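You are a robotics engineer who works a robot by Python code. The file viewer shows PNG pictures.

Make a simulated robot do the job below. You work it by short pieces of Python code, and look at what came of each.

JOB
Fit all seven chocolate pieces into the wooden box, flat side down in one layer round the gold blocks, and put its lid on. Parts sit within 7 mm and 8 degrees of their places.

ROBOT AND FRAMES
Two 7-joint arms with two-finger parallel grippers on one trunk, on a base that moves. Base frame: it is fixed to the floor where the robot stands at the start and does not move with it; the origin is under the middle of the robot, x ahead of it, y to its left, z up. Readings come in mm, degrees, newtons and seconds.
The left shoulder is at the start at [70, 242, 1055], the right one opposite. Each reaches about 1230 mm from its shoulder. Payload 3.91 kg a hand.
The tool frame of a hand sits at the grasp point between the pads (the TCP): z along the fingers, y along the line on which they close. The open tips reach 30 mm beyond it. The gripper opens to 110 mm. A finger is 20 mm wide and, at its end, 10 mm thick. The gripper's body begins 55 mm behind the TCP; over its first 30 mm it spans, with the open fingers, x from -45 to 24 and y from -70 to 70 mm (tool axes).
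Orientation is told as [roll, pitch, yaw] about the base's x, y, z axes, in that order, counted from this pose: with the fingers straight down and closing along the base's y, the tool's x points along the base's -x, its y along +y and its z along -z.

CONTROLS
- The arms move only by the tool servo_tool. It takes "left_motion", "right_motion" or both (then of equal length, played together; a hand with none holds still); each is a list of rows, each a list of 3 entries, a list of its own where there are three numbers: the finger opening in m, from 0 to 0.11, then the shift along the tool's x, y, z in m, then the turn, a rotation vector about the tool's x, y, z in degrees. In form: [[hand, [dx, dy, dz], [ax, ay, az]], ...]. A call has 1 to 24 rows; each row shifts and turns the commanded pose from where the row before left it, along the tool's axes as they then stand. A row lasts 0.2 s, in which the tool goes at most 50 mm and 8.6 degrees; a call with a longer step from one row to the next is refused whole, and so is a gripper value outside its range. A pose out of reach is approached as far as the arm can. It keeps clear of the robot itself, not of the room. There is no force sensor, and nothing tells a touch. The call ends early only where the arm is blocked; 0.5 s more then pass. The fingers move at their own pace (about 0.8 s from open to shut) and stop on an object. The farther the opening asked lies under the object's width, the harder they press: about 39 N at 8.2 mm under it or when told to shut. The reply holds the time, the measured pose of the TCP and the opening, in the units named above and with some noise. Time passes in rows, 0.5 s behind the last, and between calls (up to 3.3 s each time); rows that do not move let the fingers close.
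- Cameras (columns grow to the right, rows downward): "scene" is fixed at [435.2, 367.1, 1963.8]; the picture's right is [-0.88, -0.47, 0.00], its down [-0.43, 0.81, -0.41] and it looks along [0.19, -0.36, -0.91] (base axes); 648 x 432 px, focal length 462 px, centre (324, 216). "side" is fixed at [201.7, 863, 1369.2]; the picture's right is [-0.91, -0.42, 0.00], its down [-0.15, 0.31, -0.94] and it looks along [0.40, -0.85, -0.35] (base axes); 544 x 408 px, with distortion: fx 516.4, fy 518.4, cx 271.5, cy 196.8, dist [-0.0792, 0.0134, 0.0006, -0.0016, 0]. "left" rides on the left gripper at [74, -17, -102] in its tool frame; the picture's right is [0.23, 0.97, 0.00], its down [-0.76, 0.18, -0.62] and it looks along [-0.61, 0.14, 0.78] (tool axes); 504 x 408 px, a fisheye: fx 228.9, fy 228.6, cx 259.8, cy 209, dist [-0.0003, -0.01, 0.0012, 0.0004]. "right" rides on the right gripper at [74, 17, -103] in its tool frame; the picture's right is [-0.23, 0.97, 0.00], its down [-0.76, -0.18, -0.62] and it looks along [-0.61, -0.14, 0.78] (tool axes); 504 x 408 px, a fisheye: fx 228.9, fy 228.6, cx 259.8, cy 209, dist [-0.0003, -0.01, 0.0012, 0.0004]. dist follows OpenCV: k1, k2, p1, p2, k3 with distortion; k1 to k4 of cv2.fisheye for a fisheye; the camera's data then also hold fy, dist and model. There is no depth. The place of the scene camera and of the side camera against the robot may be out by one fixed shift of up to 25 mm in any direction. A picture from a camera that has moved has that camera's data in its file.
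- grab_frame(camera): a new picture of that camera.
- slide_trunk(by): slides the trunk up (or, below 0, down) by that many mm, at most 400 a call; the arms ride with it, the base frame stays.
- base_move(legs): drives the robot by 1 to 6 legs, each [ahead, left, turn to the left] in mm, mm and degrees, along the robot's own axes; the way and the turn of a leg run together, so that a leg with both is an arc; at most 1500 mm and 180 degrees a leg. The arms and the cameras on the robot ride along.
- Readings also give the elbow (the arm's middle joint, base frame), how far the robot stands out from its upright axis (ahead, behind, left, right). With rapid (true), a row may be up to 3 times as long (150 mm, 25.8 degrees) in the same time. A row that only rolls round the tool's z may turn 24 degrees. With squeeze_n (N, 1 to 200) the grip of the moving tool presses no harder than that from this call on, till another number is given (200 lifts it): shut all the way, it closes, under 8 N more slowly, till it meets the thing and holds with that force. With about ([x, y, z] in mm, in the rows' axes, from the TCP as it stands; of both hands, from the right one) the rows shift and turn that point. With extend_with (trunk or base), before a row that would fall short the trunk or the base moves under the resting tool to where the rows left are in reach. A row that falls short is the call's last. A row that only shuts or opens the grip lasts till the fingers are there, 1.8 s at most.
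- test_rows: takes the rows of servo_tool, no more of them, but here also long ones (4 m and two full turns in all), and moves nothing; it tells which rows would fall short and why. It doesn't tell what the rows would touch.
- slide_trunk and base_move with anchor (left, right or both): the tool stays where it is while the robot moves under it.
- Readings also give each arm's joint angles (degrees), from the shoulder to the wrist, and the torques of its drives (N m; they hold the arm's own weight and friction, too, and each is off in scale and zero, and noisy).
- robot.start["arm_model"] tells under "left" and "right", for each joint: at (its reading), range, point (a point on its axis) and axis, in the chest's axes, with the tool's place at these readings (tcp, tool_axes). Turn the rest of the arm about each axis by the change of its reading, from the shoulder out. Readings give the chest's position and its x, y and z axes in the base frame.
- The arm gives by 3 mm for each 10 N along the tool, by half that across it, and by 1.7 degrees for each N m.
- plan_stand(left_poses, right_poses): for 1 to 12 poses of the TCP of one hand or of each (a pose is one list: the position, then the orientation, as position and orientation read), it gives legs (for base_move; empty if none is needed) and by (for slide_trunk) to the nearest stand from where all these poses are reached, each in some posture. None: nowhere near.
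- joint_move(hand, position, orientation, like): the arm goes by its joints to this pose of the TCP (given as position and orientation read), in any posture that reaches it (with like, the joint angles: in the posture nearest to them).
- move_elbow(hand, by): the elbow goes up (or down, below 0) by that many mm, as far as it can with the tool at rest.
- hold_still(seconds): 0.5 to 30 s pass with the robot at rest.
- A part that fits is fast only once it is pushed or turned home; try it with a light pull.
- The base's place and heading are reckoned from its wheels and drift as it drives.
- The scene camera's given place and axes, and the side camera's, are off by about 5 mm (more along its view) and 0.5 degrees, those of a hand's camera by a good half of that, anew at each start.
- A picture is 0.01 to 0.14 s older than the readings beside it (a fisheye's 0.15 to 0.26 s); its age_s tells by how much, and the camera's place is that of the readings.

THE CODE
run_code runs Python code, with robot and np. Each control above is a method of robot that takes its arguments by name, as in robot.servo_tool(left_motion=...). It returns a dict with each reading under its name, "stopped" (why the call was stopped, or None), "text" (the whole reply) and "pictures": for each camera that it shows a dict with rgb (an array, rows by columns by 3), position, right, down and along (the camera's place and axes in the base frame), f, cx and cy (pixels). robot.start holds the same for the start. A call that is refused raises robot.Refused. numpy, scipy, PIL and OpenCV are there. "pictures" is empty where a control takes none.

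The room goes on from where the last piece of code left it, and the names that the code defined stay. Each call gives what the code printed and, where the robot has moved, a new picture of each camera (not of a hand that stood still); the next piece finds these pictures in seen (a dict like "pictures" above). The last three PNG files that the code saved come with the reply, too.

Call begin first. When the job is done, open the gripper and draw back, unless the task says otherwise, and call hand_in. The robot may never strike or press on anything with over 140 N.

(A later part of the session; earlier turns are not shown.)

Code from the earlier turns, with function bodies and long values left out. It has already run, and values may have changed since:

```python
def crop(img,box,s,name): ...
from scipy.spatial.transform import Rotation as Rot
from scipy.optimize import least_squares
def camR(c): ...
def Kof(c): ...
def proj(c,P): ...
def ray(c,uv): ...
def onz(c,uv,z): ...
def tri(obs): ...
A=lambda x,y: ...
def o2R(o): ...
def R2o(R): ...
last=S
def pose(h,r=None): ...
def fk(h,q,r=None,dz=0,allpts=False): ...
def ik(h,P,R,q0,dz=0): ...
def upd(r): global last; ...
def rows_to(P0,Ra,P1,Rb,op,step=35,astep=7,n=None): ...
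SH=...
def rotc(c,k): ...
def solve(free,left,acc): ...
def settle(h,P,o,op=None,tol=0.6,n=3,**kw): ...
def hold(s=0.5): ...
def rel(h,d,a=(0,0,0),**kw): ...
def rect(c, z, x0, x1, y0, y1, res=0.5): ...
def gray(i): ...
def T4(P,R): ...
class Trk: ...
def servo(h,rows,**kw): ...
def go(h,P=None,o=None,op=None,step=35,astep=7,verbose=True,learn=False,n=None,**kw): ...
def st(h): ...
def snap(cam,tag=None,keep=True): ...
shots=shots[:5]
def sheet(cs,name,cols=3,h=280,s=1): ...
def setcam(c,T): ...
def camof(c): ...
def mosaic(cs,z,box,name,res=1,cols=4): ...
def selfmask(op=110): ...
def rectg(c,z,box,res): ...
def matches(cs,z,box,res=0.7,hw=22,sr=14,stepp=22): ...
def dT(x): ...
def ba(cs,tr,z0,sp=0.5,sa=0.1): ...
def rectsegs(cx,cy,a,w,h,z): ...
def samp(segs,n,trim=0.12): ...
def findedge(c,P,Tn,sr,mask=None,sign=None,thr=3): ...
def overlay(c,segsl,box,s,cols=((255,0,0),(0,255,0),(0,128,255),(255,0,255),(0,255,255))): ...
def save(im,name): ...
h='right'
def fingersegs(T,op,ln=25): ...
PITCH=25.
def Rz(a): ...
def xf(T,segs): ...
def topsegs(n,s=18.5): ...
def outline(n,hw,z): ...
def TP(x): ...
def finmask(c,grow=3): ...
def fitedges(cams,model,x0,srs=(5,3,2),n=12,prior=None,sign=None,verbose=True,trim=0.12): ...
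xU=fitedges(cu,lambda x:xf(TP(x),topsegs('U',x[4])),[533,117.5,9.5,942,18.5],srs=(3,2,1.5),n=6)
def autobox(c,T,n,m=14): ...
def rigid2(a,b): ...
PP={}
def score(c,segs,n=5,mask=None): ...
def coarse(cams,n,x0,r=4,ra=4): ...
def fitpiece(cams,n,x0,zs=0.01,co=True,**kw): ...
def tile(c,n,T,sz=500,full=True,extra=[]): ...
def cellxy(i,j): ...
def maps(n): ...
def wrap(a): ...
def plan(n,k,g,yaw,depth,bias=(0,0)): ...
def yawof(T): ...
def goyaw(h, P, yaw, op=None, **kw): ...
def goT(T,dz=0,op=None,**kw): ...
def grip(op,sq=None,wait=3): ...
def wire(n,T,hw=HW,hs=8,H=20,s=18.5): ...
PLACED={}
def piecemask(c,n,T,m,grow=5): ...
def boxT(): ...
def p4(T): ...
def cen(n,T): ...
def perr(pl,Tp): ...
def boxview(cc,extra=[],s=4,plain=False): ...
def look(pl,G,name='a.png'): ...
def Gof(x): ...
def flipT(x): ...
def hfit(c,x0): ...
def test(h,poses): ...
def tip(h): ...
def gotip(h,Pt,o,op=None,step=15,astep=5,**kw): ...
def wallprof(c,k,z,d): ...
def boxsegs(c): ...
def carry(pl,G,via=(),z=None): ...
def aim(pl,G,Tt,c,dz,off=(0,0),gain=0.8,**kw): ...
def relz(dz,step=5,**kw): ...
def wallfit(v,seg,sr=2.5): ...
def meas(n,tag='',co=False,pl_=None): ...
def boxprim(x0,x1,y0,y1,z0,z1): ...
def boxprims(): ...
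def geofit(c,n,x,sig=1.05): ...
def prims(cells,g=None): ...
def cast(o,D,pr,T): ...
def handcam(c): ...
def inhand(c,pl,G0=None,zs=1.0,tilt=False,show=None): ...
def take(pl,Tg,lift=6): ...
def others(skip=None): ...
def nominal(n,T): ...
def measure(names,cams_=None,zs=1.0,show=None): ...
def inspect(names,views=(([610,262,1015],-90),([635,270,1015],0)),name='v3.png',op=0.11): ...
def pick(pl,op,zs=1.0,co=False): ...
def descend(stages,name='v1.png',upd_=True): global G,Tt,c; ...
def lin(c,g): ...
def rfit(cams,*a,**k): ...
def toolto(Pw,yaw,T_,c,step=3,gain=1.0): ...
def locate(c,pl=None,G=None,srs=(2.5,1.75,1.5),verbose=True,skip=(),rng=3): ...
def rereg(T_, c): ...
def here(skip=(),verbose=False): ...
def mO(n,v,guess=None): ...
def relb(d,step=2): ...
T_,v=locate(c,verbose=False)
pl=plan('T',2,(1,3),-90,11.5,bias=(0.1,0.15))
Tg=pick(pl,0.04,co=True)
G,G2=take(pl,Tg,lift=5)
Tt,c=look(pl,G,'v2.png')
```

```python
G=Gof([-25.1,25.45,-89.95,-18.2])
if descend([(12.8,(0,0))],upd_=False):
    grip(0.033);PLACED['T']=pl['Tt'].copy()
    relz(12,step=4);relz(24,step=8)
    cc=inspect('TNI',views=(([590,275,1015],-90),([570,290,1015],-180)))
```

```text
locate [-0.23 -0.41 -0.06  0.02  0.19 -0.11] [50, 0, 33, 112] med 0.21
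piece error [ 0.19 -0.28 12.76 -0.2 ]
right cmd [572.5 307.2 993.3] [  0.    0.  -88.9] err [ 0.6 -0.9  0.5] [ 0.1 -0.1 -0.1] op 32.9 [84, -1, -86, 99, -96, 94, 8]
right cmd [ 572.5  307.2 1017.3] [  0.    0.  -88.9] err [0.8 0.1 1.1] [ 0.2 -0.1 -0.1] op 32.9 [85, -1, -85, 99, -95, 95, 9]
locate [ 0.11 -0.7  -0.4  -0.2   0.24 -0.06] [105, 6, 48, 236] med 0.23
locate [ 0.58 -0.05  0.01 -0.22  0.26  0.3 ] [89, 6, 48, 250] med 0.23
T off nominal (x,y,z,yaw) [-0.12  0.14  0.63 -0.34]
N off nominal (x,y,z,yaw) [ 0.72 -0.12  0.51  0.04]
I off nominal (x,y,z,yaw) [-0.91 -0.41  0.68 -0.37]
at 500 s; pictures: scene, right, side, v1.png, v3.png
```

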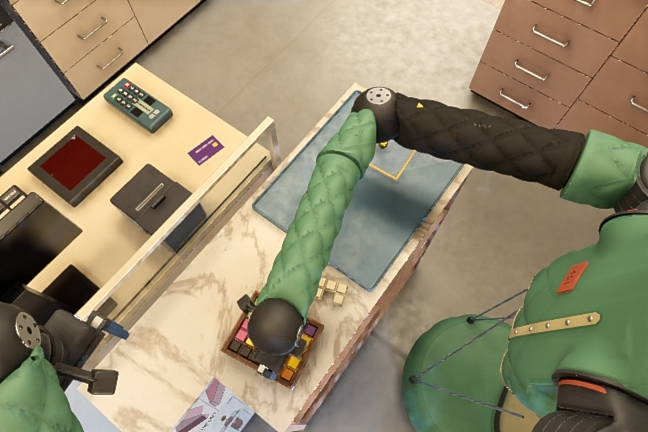

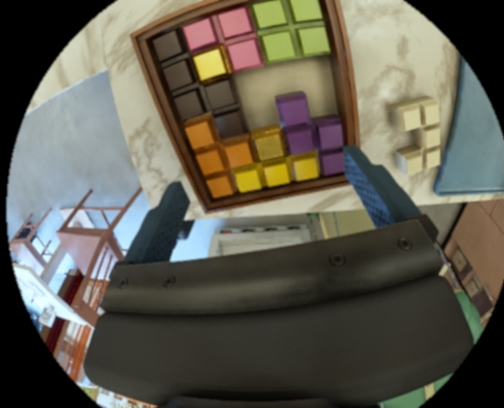

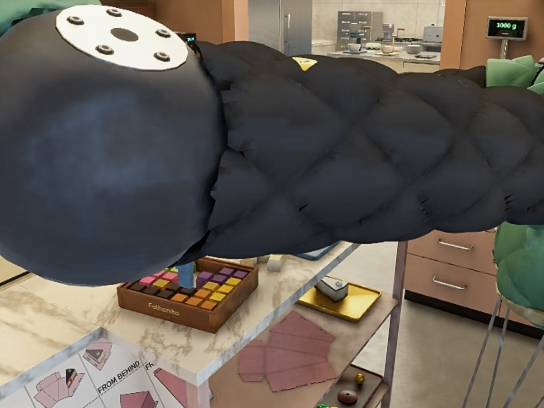

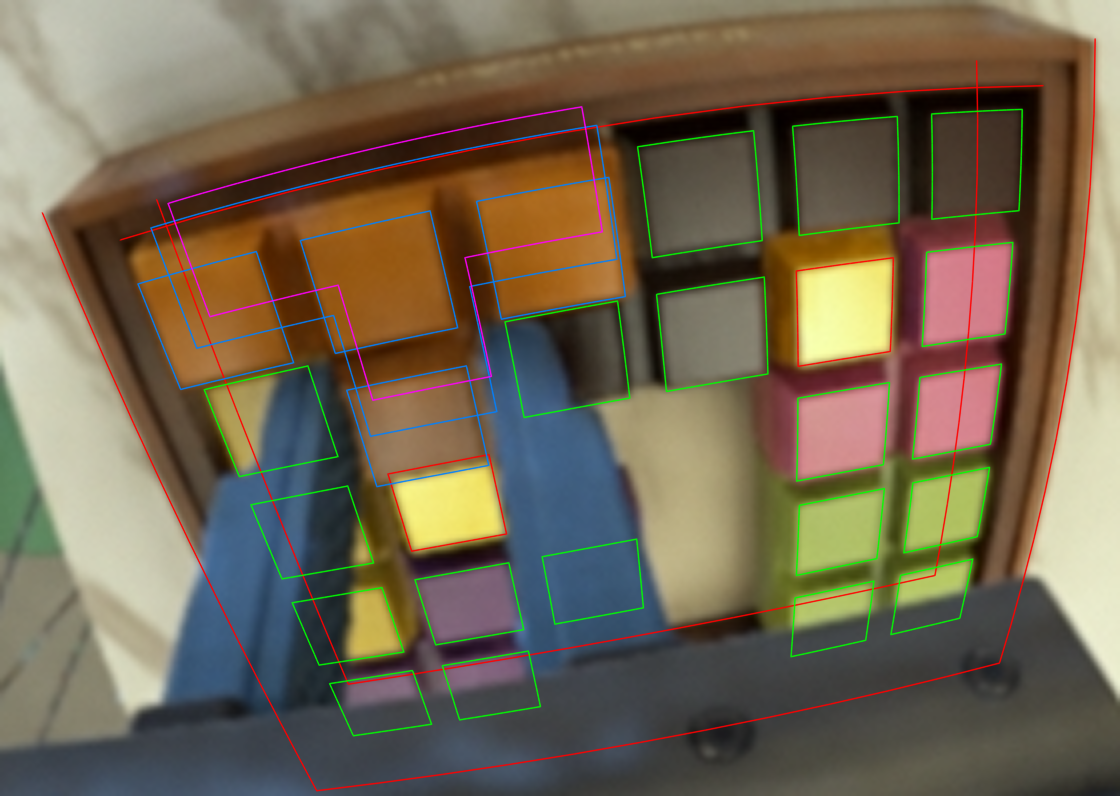

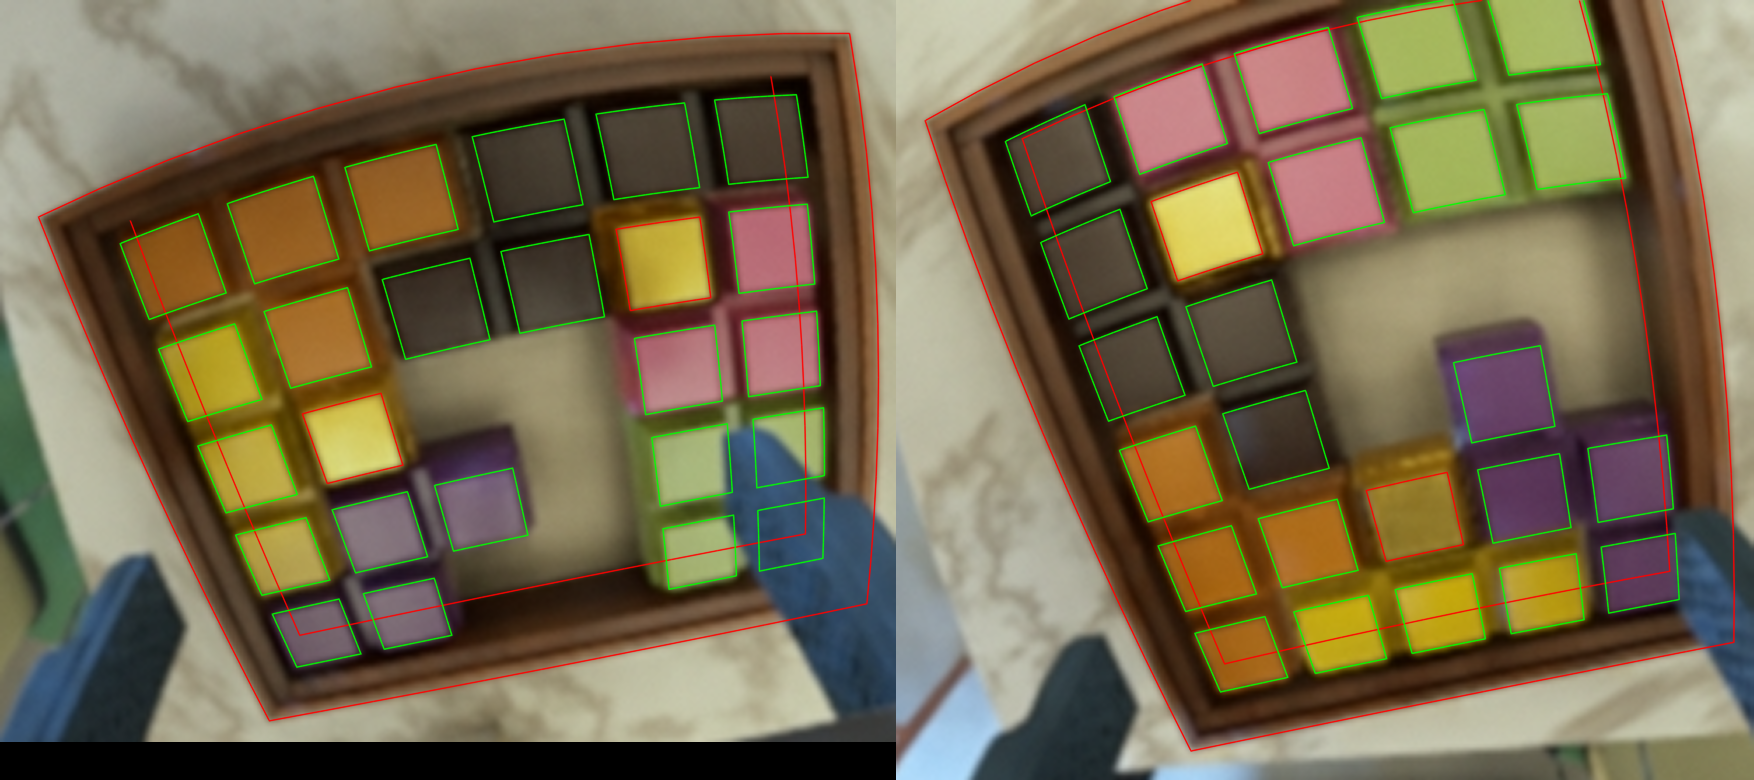

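```python
pl=plan('U',1,(3,1),-90,11.5,bias=(0,-0.1))
PP['U']=np.r_[xU[:3],942]
goyaw(h,[565,160,1025],-170,op=0.038,learn=True)
Tg=pick(pl,0.038,co=True)
save(tile(camof(shots[-1]),'U',TP(PP['U']),700,extra=[fingersegs(Tg,38,1)]),'v3.png')
```

```text
right cmd [ 565.   159.9 1025. ] [   0.   -0. -170.] err [ 0.2 -1.  -0.3] [-0.2  0.2  0.2] op 38.3 [82, 14, -81, 114, -94, 99, 89]
right cmd [ 556.9  120.4 1005.7] [   0.    -0.  -169.9] err [-1.7  0.5  1. ] [-0.2  0.2  0.1] op 38.3 [81, 18, -82, 119, -96, 99, 89]
rfit [533.46 116.29   9.92 943.43] sd [0.09 0.07 0.08 0.18] last 0.13 rms [5.9]
right cmd [558.1 120.6 978.5] [   0.     0.  -170.1] err [ 0.6  0.7 -0. ] [ 0.1 -0.1 -0.3] op 38.3 [79, 18, -84, 118, -98, 97, 89]
rfit [533.47 114.93  10.38 944.16] sd [0.08 0.07 0.08 0.15] last 0.02 rms [7.]
at 505 s; pictures: scene, right, side, v1.png, v3.png
```

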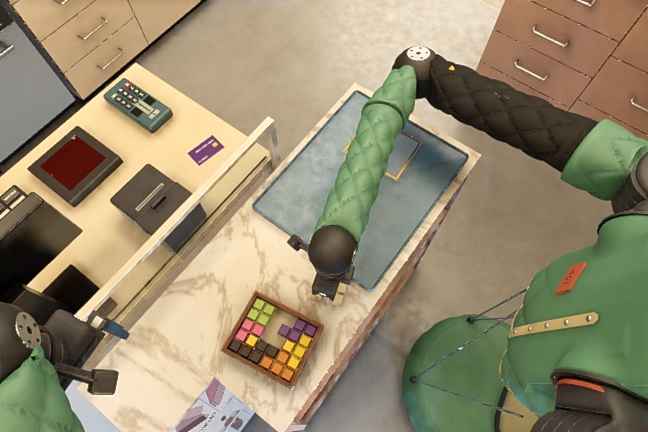

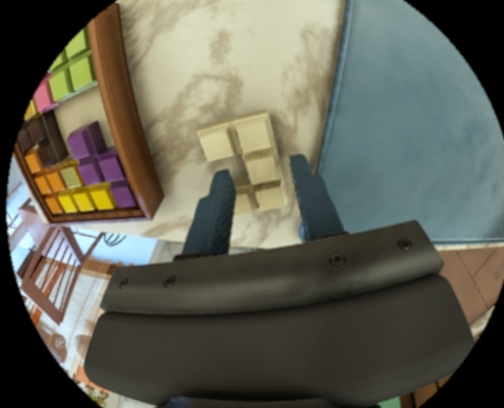

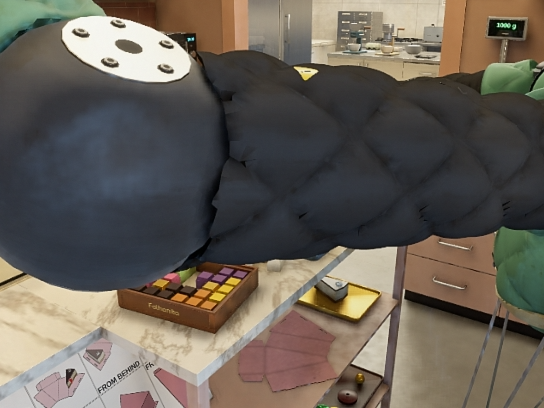

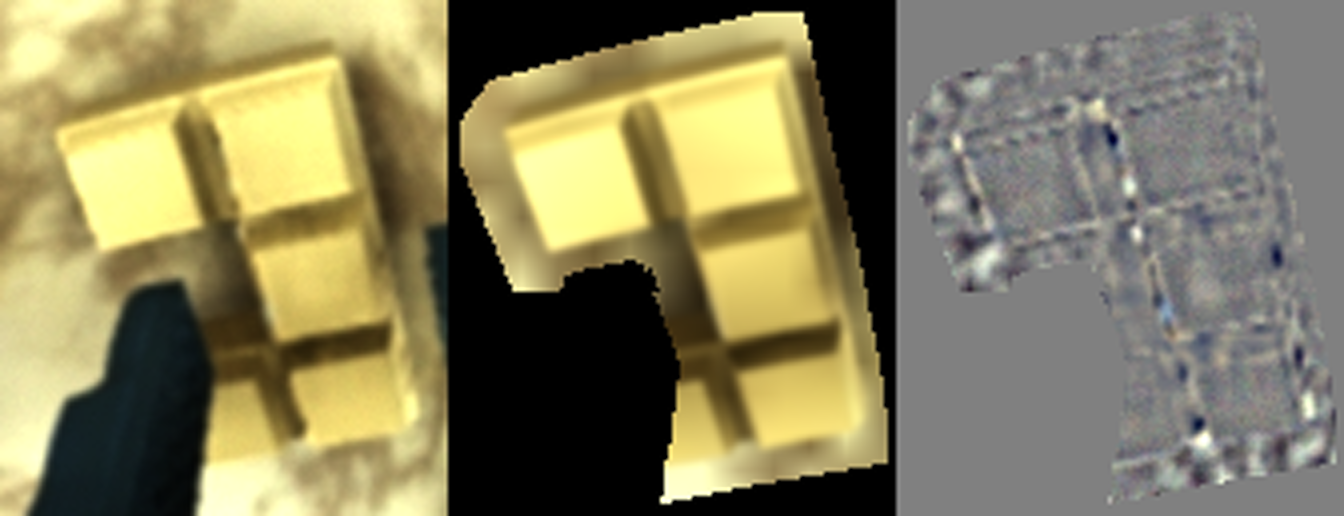

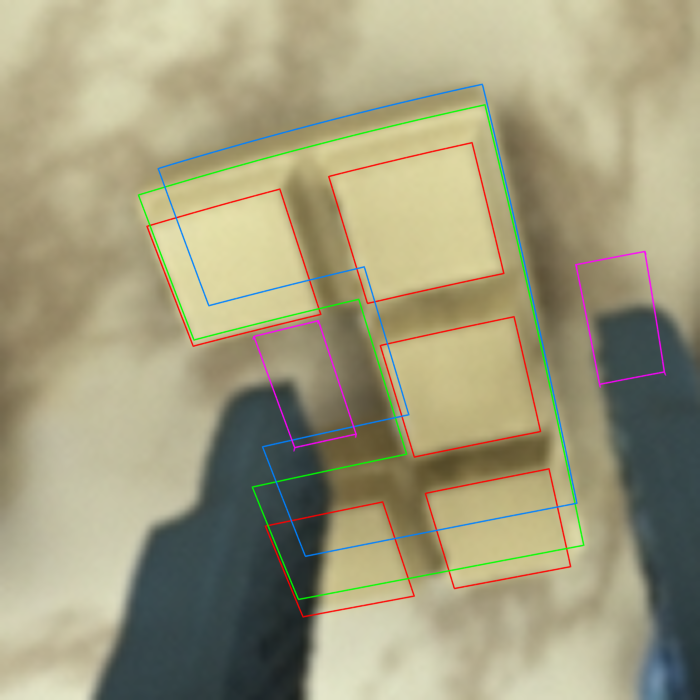

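```python
print(last['right_elbow'],last['chest position'])
x=rfit([camof(shots[-1])],'U',[532.7,115,10.3,942.8],prior=(5,5,5,0.02));PP['U']=x
Tg=TP(x)@pl['G']
G,G2=take(pl,Tg,lift=5)
c=shots[-1];G1=inhand(c,pl,pl['G'],zs=0.05)
```

```text
[586.8, -379.7, 1114.4] [11.0, 4.7, 1209.5]
rfit [532.92 115.02  10.46 942.81] sd [0.04 0.06 0.08 0.02] last 0.02 rms [7.]
right cmd [557.5 119.6 961.3] [   0.     0.  -169.5] err [-0.3  0.5  0.5] [-0.1 -0.  -0.3] op 38.3 [78, 19, -84, 118, -100, 97, 88]
rfit [ 25.08  -0.7  180.03 -17.85] sd [0.06 0.07 0.08 0.12] last 0.04 rms [5.1]
   in hand, against the plan: centroid [ 0.08 -0.71  0.65] yaw 0.03
right cmd [557.5 119.6 961.3] [   0.     0.  -169.5] err [ 0.8  0.3 -0.2] [-0.1 -0.   0.2] op 22.8 [78, 19, -85, 118, -100, 97, 88]
right cmd [557.5 119.6 966.3] [   0.     0.  -169.5] err [ 0.6  0.9 -0.9] [-0.1  0.1  0.2] op 22.8 [78, 19, -84, 118, -99, 97, 88]
rfit [  25.45    0.15 -180.36  -18.3 ] sd [0.07 0.1  0.1  0.13] last 0.06 rms [5.2]
   in hand, against the plan: centroid [0.39 0.31 0.2 ] yaw -0.36
rfit [ 25.41   0.14 179.55 -18.21  -0.21   0.34] sd [0.07 0.1  0.11 0.13 0.17 0.15] last 0.04 rms [4.9]
   in hand, against the plan: centroid [0.34 0.34 0.29] yaw -0.45
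opening 22.8
rfit [ 25.52   0.15 179.69 -18.48] sd [0.04 0.1  0.1  0.05] last 0.03 rms [4.9]
   in hand, against the plan: centroid [0.47 0.28 0.02] yaw -0.31
at 510 s; pictures: scene, right, side, v2.png
```

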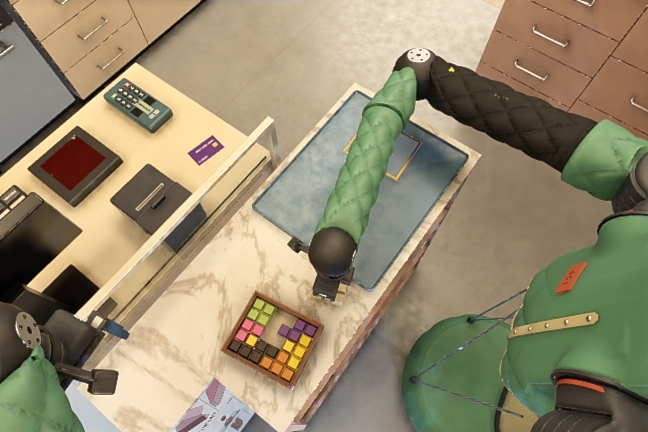

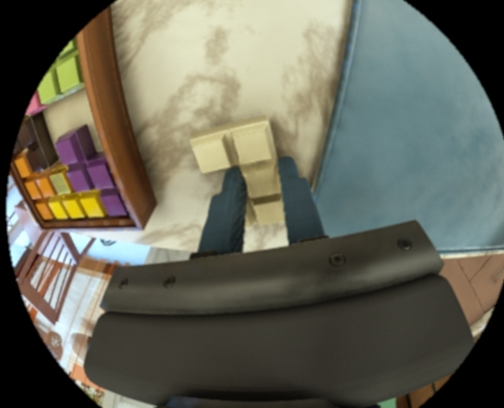

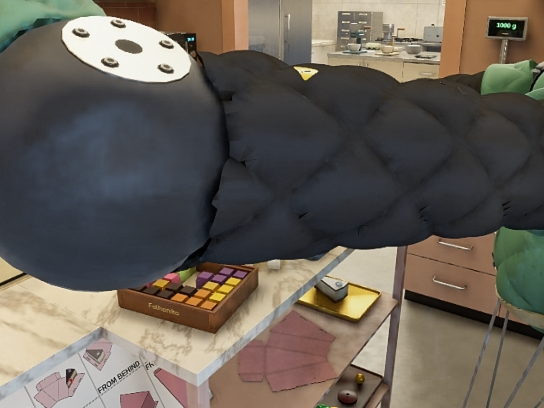

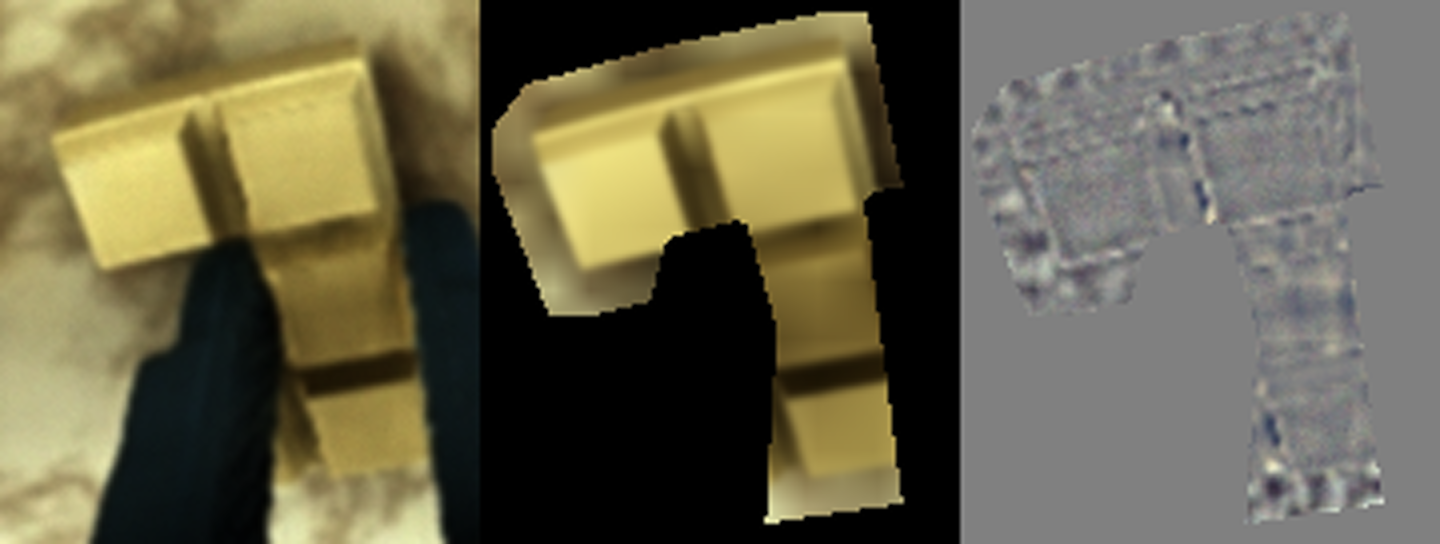

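```python
G=Gof([25.45,0.25,179.8,-18.4])
carry(pl,G)
Tt,c=look(pl,G,None)
aim(pl,G,Tt,c,27,(0,0.6),step=6)
Tt,c=look(pl,G,'v2.png');G1=inhand(c,pl,G,zs=0.2)
ok=descend([(23.5,(0,0.7)),(18.5,(0,0.4)),(15,(0,0))],upd_=False);G1=inhand(c,pl,G,zs=0.2);print(last['right_elbow'])
```

```text
right cmd [ 623.1  258.6 1004.8] [  0.    0.  -88.5] err [ 0.4  1.3 -0.1] [ 0.1 -0.1  0.1] op 22.8 [84, 4, -85, 99, -96, 95, 2]
locate [-0.46 -0.43 -0.52  0.    0.04 -0.05] [98, 0, 35, 219] med 0.22
piece error [-0.55 -0.29 35.6  -0.03]
right cmd [623.6 259.3 996.2] [  0.    0.  -88.5] err [ 0.   0.9 -0.6] [ 0.1 -0.1 -0. ] op 22.8 [84, 4, -86, 99, -96, 95, 2]
locate [-0.24 -0.63 -0.3   0.    0.04 -0.1 ] [98, 0, 37, 217] med 0.21
piece error [ 0.09  0.23 27.23 -0.06]
rfit [ 25.16   0.19 179.86 -18.35] sd [0.05 0.07 0.08 0.1 ] last 0.02 rms [9.4]
   in hand, against the plan: centroid [0.14 0.25 0.15] yaw -0.14
locate [-0.7  -0.91 -0.43  0.03  0.01 -0.14] [97, 0, 38, 222] med 0.22
piece error [-0.43  0.3  23.37 -0.05]
locate [-0.5   0.04  0.24  0.01  0.01 -0.18] [97, 0, 39, 214] med 0.22
piece error [ 0.07  1.33 19.17 -0.06]
locate [-0.27 -0.46  0.12  0.02 -0.01 -0.23] [98, 0, 41, 219] med 0.2
piece error [ 0.26 -0.09 14.88 -0.07]
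rfit [ 25.2    0.2  179.76 -18.34] sd [0.06 0.06 0.07 0.09] last 0.03 rms [9.4]
   in hand, against the plan: centroid [0.16 0.31 0.16] yaw -0.24
[611.9, -247.8, 1148.7]
at 520 s; pictures: scene, right, side, v2.png, v1.png
```

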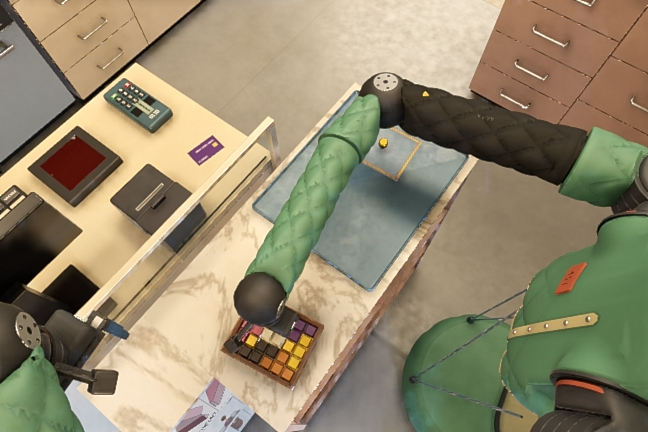

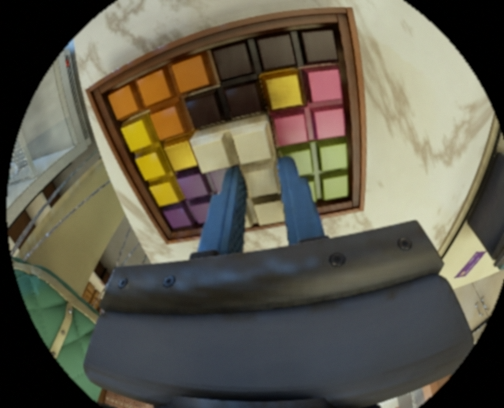

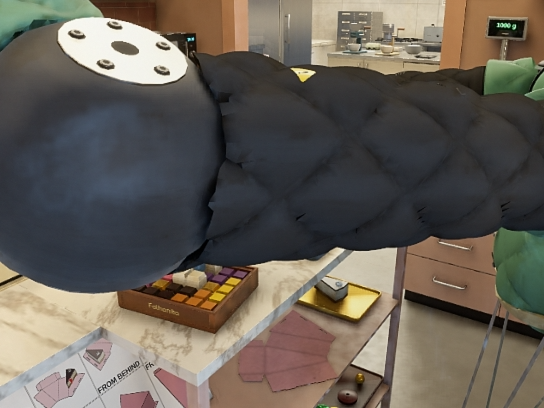

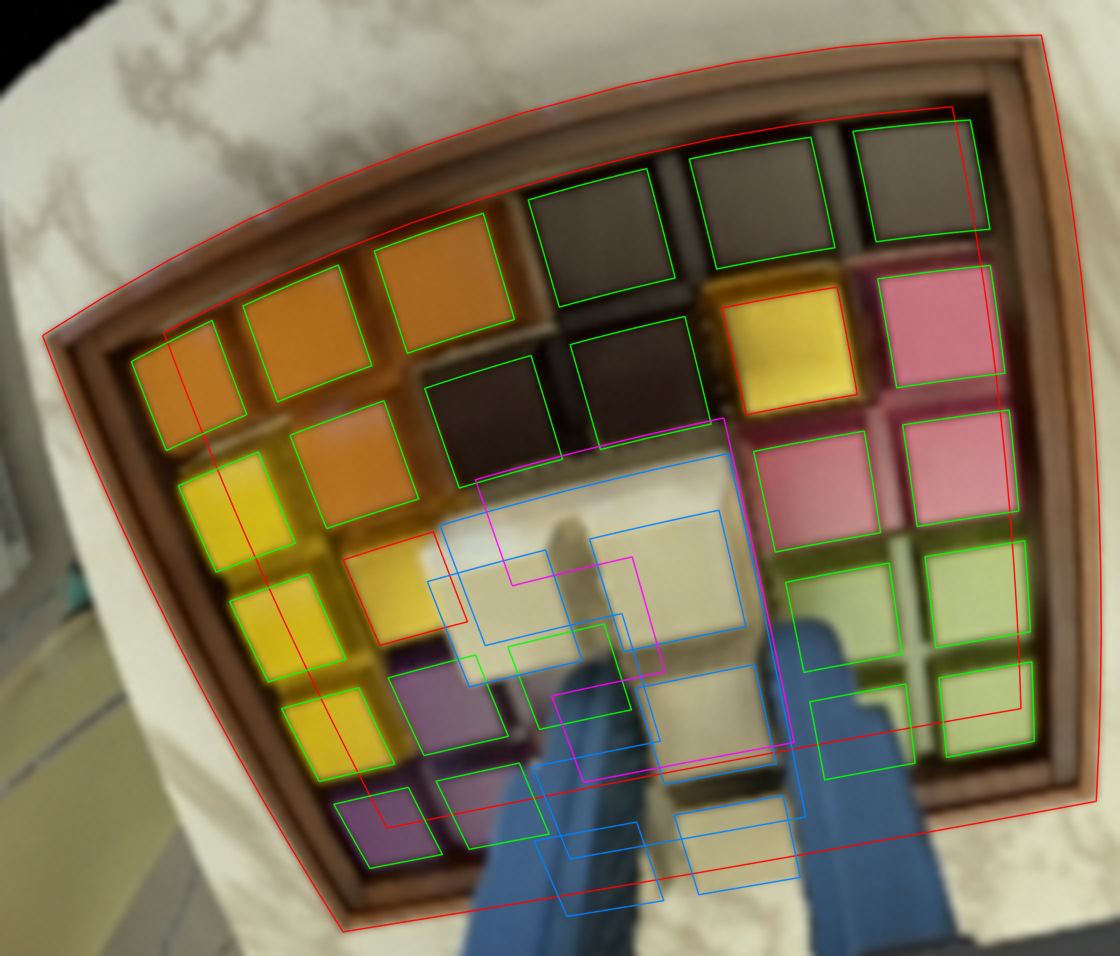

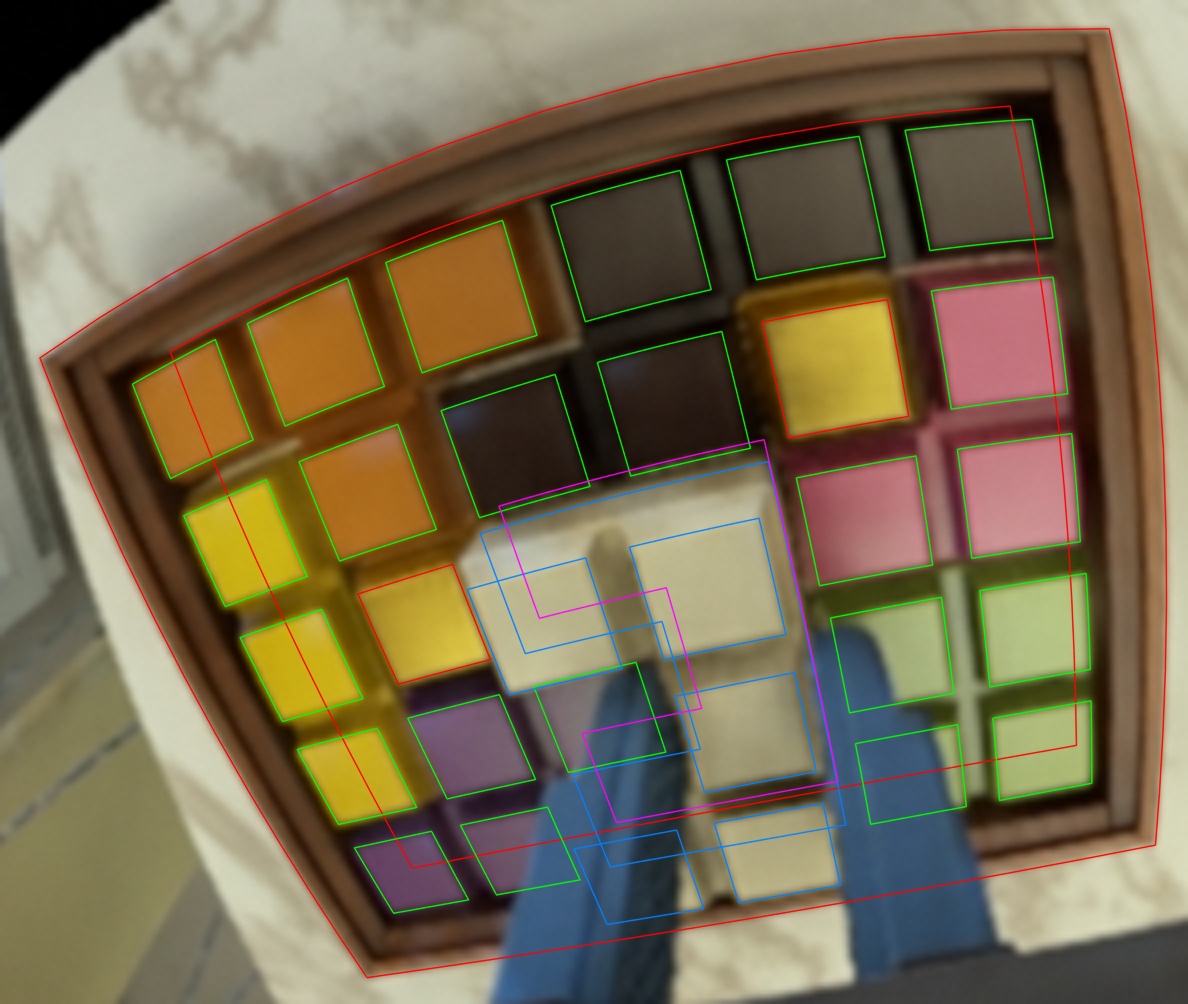

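```python
G=Gof([25.25,0.22,179.8,-18.35])
if descend([(12.7,(0,0))],upd_=False,name=None):
    grip(0.032);PLACED['U']=pl['Tt'].copy()
    relz(12,step=4);relz(24,step=8)
    cc=inspect('UTNILSO',views=(([610,265,1015],-90),([590,285,1015],-180),([635,270,1015],0)),name='v3.png')
    for n in 'UT':
        ce=np.r_[np.mean(SH[n],0)*PITCH,0]
        mk=lambda y:T4(TP(y)[:3,3]+TP(y)[:3,:3]@ce,np.eye(3))@T4([0,0,0],Rot.from_rotvec([y[4],y[5],0],degrees=True).as_matrix()@Rz(y[2]))@T4(-ce,np.eye(3))
        rfit(cc,n,np.r_[p4(PLACED[n]),0,0],prior=(3,3,3,3,5,5),mk=mk,others=others(n),its=4)
```

```text
locate [-0.57 -0.09 -0.23  0.03 -0.01 -0.27] [97, 0, 40, 213] med 0.21
piece error [-0.23  0.42 12.35 -0.05]
right cmd [623.6 258.7 993.2] [  0.    0.  -88.3] err [ 0.3  0.1 -0.8] [ 0.  -0.1  0.1] op 31.9 [84, 4, -86, 99, -96, 94, 2]
right cmd [ 623.6  258.7 1017.2] [  0.    0.  -88.3] err [ 1.1 -0.   0.8] [-0.   0.   0.1] op 31.9 [85, 4, -84, 99, -95, 96, 2]
locate [ 0.15  0.15 -0.13 -0.33  0.09 -0.07] [100, 0, 48, 301] med 0.23
locate [ 0.4  -0.29 -0.5   0.02  0.33  0.33] [100, 0, 48, 318] med 0.27
locate [-0.19 -0.58  0.49 -0.01  0.17 -0.3 ] [100, 0, 48, 305] med 0.24
U off nominal (x,y,z,yaw) [0.16 0.74 0.33 0.53]
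T off nominal (x,y,z,yaw) [-0.18  0.03  0.79 -0.37]
N off nominal (x,y,z,yaw) [ 0.62 -0.17  0.43  0.04]
I off nominal (x,y,z,yaw) [-0.88 -0.43  0.79 -0.33]
L off nominal (x,y,z,yaw) [-0.1   0.17  0.2   0.07]
S off nominal (x,y,z,yaw) [-0.88 -0.12  0.29  0.18]
O off nominal (x,y,z,yaw) [0.66 0.73 0.24 0.38]
rfit [624.5  233.95  91.79 950.55  -0.61   0.19] sd [0.02 0.02 0.03 0.04 0.05 0.07] last 0.06 rms [4.2 4.4 3.9]
rfit [ 596.79  332.4  -179.09  951.07    0.06    0.14] sd [0.02 0.02 0.03 0.04 0.08 0.07] last 0.02 rms [2.  2.4 2.4]
at 536 s; pictures: scene, right, side
```

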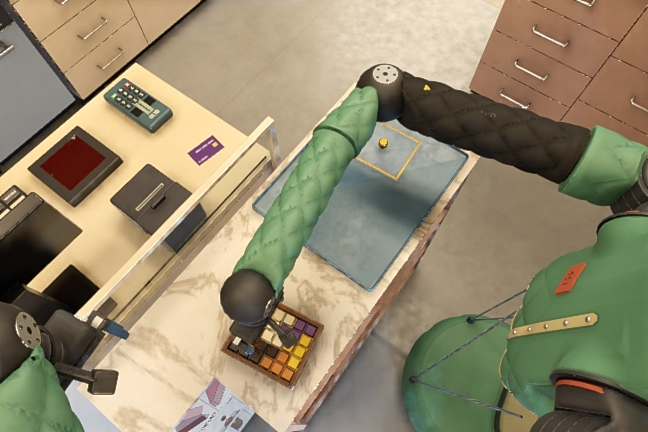

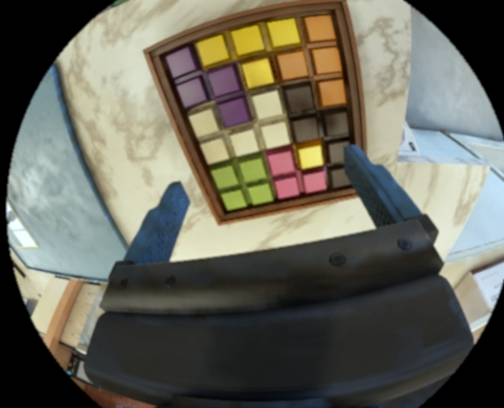

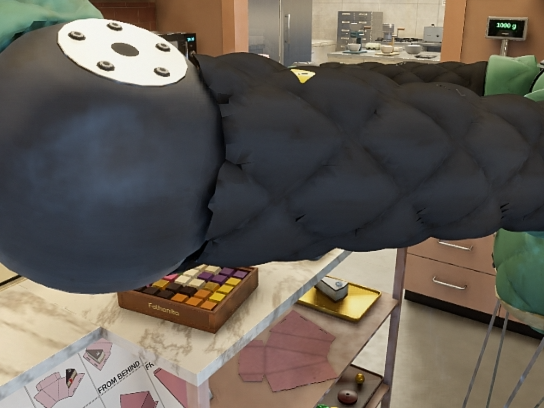

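```python
goyaw(h,[630,0,1040],0,op=0.06,learn=True)
vl=[]
for P,y in[([640,-270,1030],-4),([615,-285,1020],-94),([600,-265,1020],-184),([618,-268,1005],-94)]:
    goyaw(h,P,y,learn=True);hold();vl.append(camof(snap(h,'lid')))
gotip(h,[625,-268,985],[0,-30,-4]);hold();vl.append(camof(snap(h,'lid')))
gotip(h,[618,-268,990],[0,0,-4])
save(np.vstack([np.hstack([rect(v,930,520,715,-360,-175,res=0.35) for v in vl[:3]])]),'v1.png')
crop(vl[4]['rgb'],(130,0,380,200),5,'v2.png')
print(last['right_elbow'])
```

```text
right cmd [ 630.1    0.  1040.1] [-0. -0.  0.] err [1.7 1.1 0.1] [0.1 0.  0.1] op 59.7 [86, 32, -83, 118, -91, 95, -94]
right cmd [ 640.1 -270.  1030.1] [-0. -0. -4.] err [-0.6 -1.   0.5] [ 0.2 -0.1  0.2] op 59.7 [83, 61, -80, 123, -92, 94, -114]
right cmd [ 615.  -285.1 1020. ] [  0.  -0. -94.] err [-0.3 -0.2 -0.5] [-0.1 -0.2  0.1] op 59.7 [80, 63, -78, 126, -93, 94, -24]
right cmd [ 600.  -265.  1019.9] [ -0.  -0. 176.] err [-0.5  0.2 -0.9] [-0.  -0.   0.2] op 59.7 [80, 62, -78, 128, -92, 95, 70]
right cmd [ 618.2 -268.  1004.8] [ -0.   0. -94.] err [ 0.4 -0.1 -0.3] [ 0.1 -0.2  0.2] op 59.7 [80, 62, -80, 126, -94, 93, -22]
right cmd [ 610. -267. 1011.] [  0. -30.  -4.] err [-0.7 -0.  -0.6] [ 0.2 -0.   0. ] op 59.7 [85, 67, -89, 139, -124, 82, -102]
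right cmd [ 618. -268. 1020.] [ 0. -0. -4.] err [ 0.8 -0.7 -2.2] [ 0.1 -0.   0. ] op 59.7 [87, 62, -87, 126, -91, 91, -112]
[357.7, -700.5, 1207.2]
at 559 s; pictures: scene, right, side, v1.png, v2.png
```

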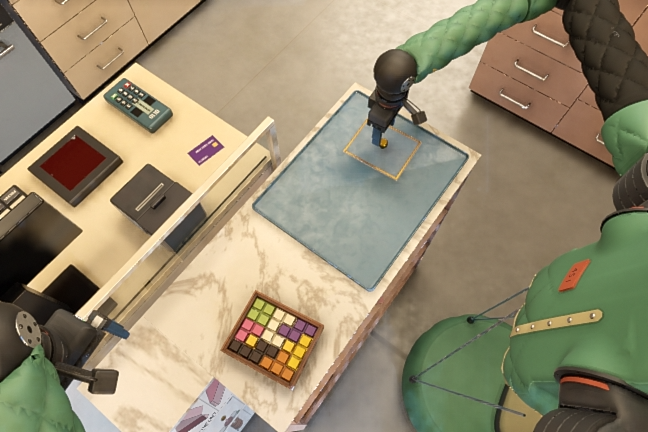

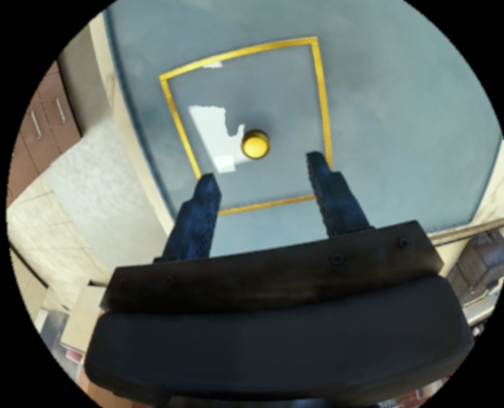

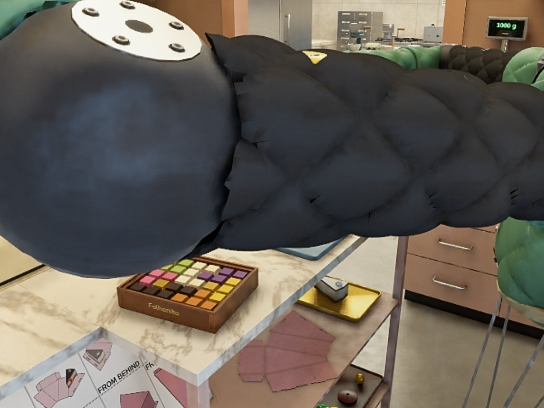

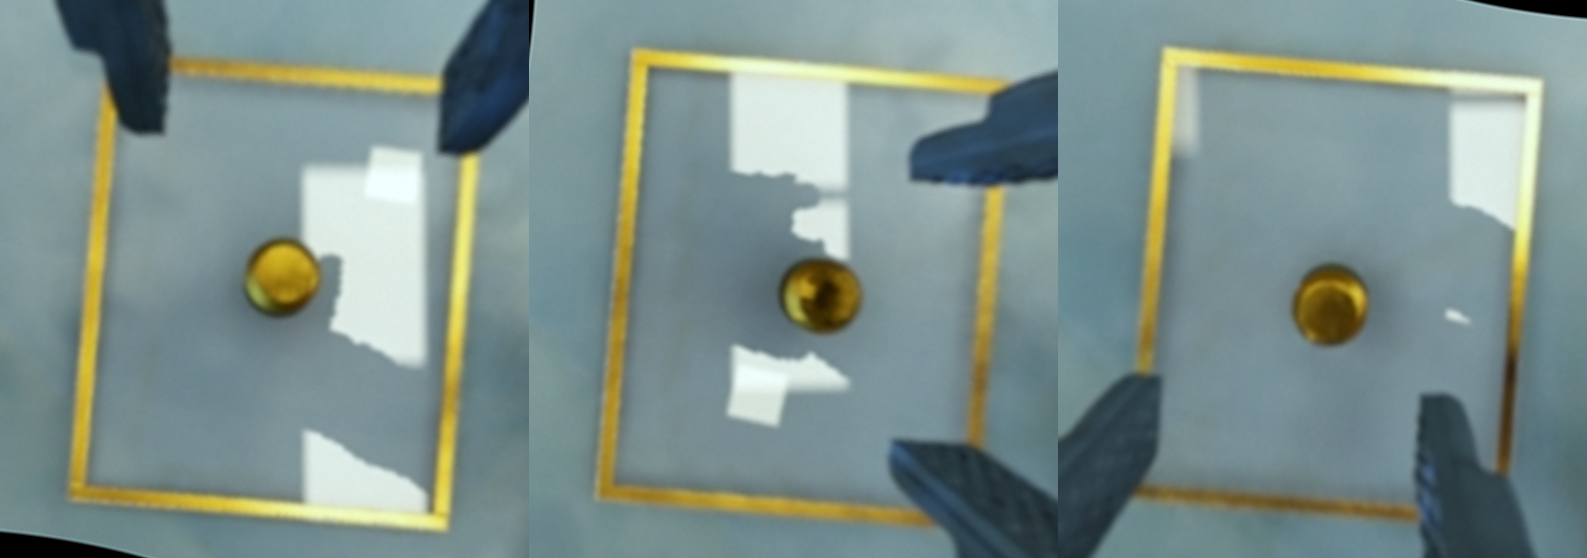

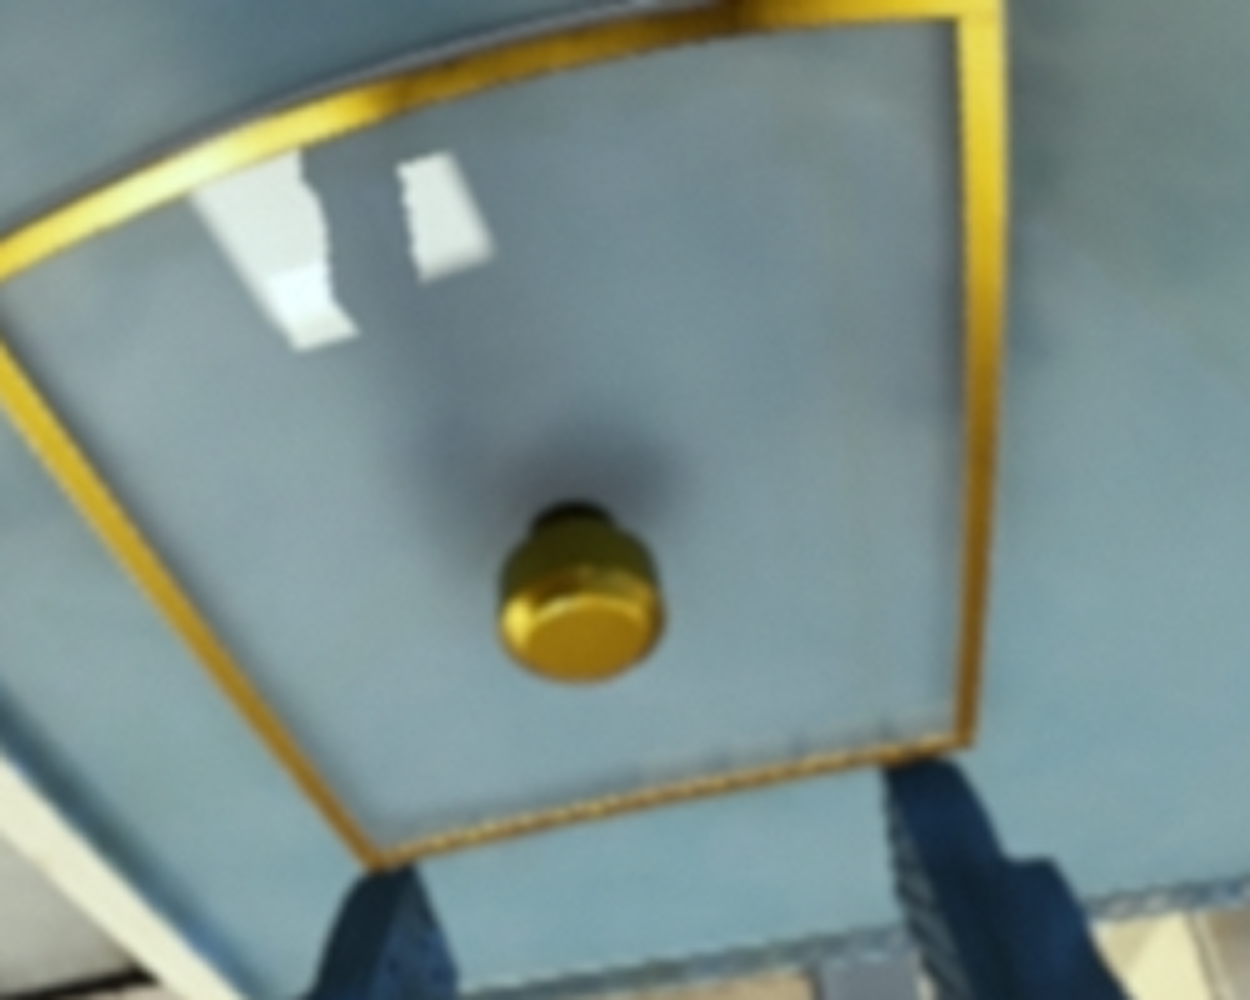

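```python
def lidfit(cams_,x0,prior=(5,5,3,3,3,3,2),srs=(3,2,1.5),verbose=True,mk=None,n=24):
    x0=np.array(x0,float);x=x0.copy();ms=[finmask(c,5) for c in cams_]
    def model(x):
        T=TP([x[0],x[1],x[2],x[5]]) if mk is None else mk(x)
        return xf(T,rectsegs(0,0,0,x[3],x[4],0)+[(b,a) for a,b in rectsegs(0,0,0,x[3]-2*x[6],x[4]-2*x[6],0)])
    for sr in srs:
        P,Tn=samp(model(x),n,0.06);E=[findedge(c,P,Tn,sr,m,(-0.7,0,0.7) if SG<0 else (0.7,0,-0.7),6) for c,m in zip(cams_,ms)]
        def f(x):
            P,_=samp(model(x),n,0.06)
            return np.concatenate([(((proj(c,P)-e[0])*e[1]).sum(1))[e[2]] for c,e in zip(cams_,E)]+[(x-x0)/np.array(prior)*0.5])
        r=least_squares(f,x,loss='soft_l1',f_scale=0.3);x=r.x
    if verbose: print('lid',x.round(2),len(r.fun),np.median(np.abs(r.fun)).round(2))
    return x,model(x)
x0=[615.5,-271,-4.5,158,133,930.5,5]
for SG in(1,-1): xl,sg=lidfit(vl,x0)
SG=-1;xl,sg=lidfit(vl,x0)
def circ(cx,cy,r,z,n=24):
    a=np.linspace(0,2*np.pi,n+1);p=np.c_[cx+r*np.cos(a),cy+r*np.sin(a),np.full(n+1,z)];return list(zip(p[:-1],p[1:]))
kx,ky=xl[:2]
save(np.hstack([overlay(vl[4],[sg,circ(kx,ky,8,957),circ(kx,ky,11,954)+circ(kx,ky,11,943),circ(kx,ky,6,931)],(210,80,290,160),10),overlay(vl[3],[sg,circ(kx,ky,8,957),circ(kx,ky,11,954)+circ(kx,ky,11,943)],(215,110,295,190),10)]),'v1.png')
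save(overlay(vl[1],[sg],(110,0,400,230),5),'v2.png')
```

```text
lid [ 618.72 -271.16   -4.43  158.61  133.07  928.29    4.53] 207 0.26
lid [ 613.66 -271.62   -4.68  158.75  133.57  928.54    5.1 ] 783 0.24
lid [ 613.66 -271.62   -4.68  158.75  133.57  928.54    5.1 ] 783 0.24
at 559 s; pictures: v1.png, v2.png
```

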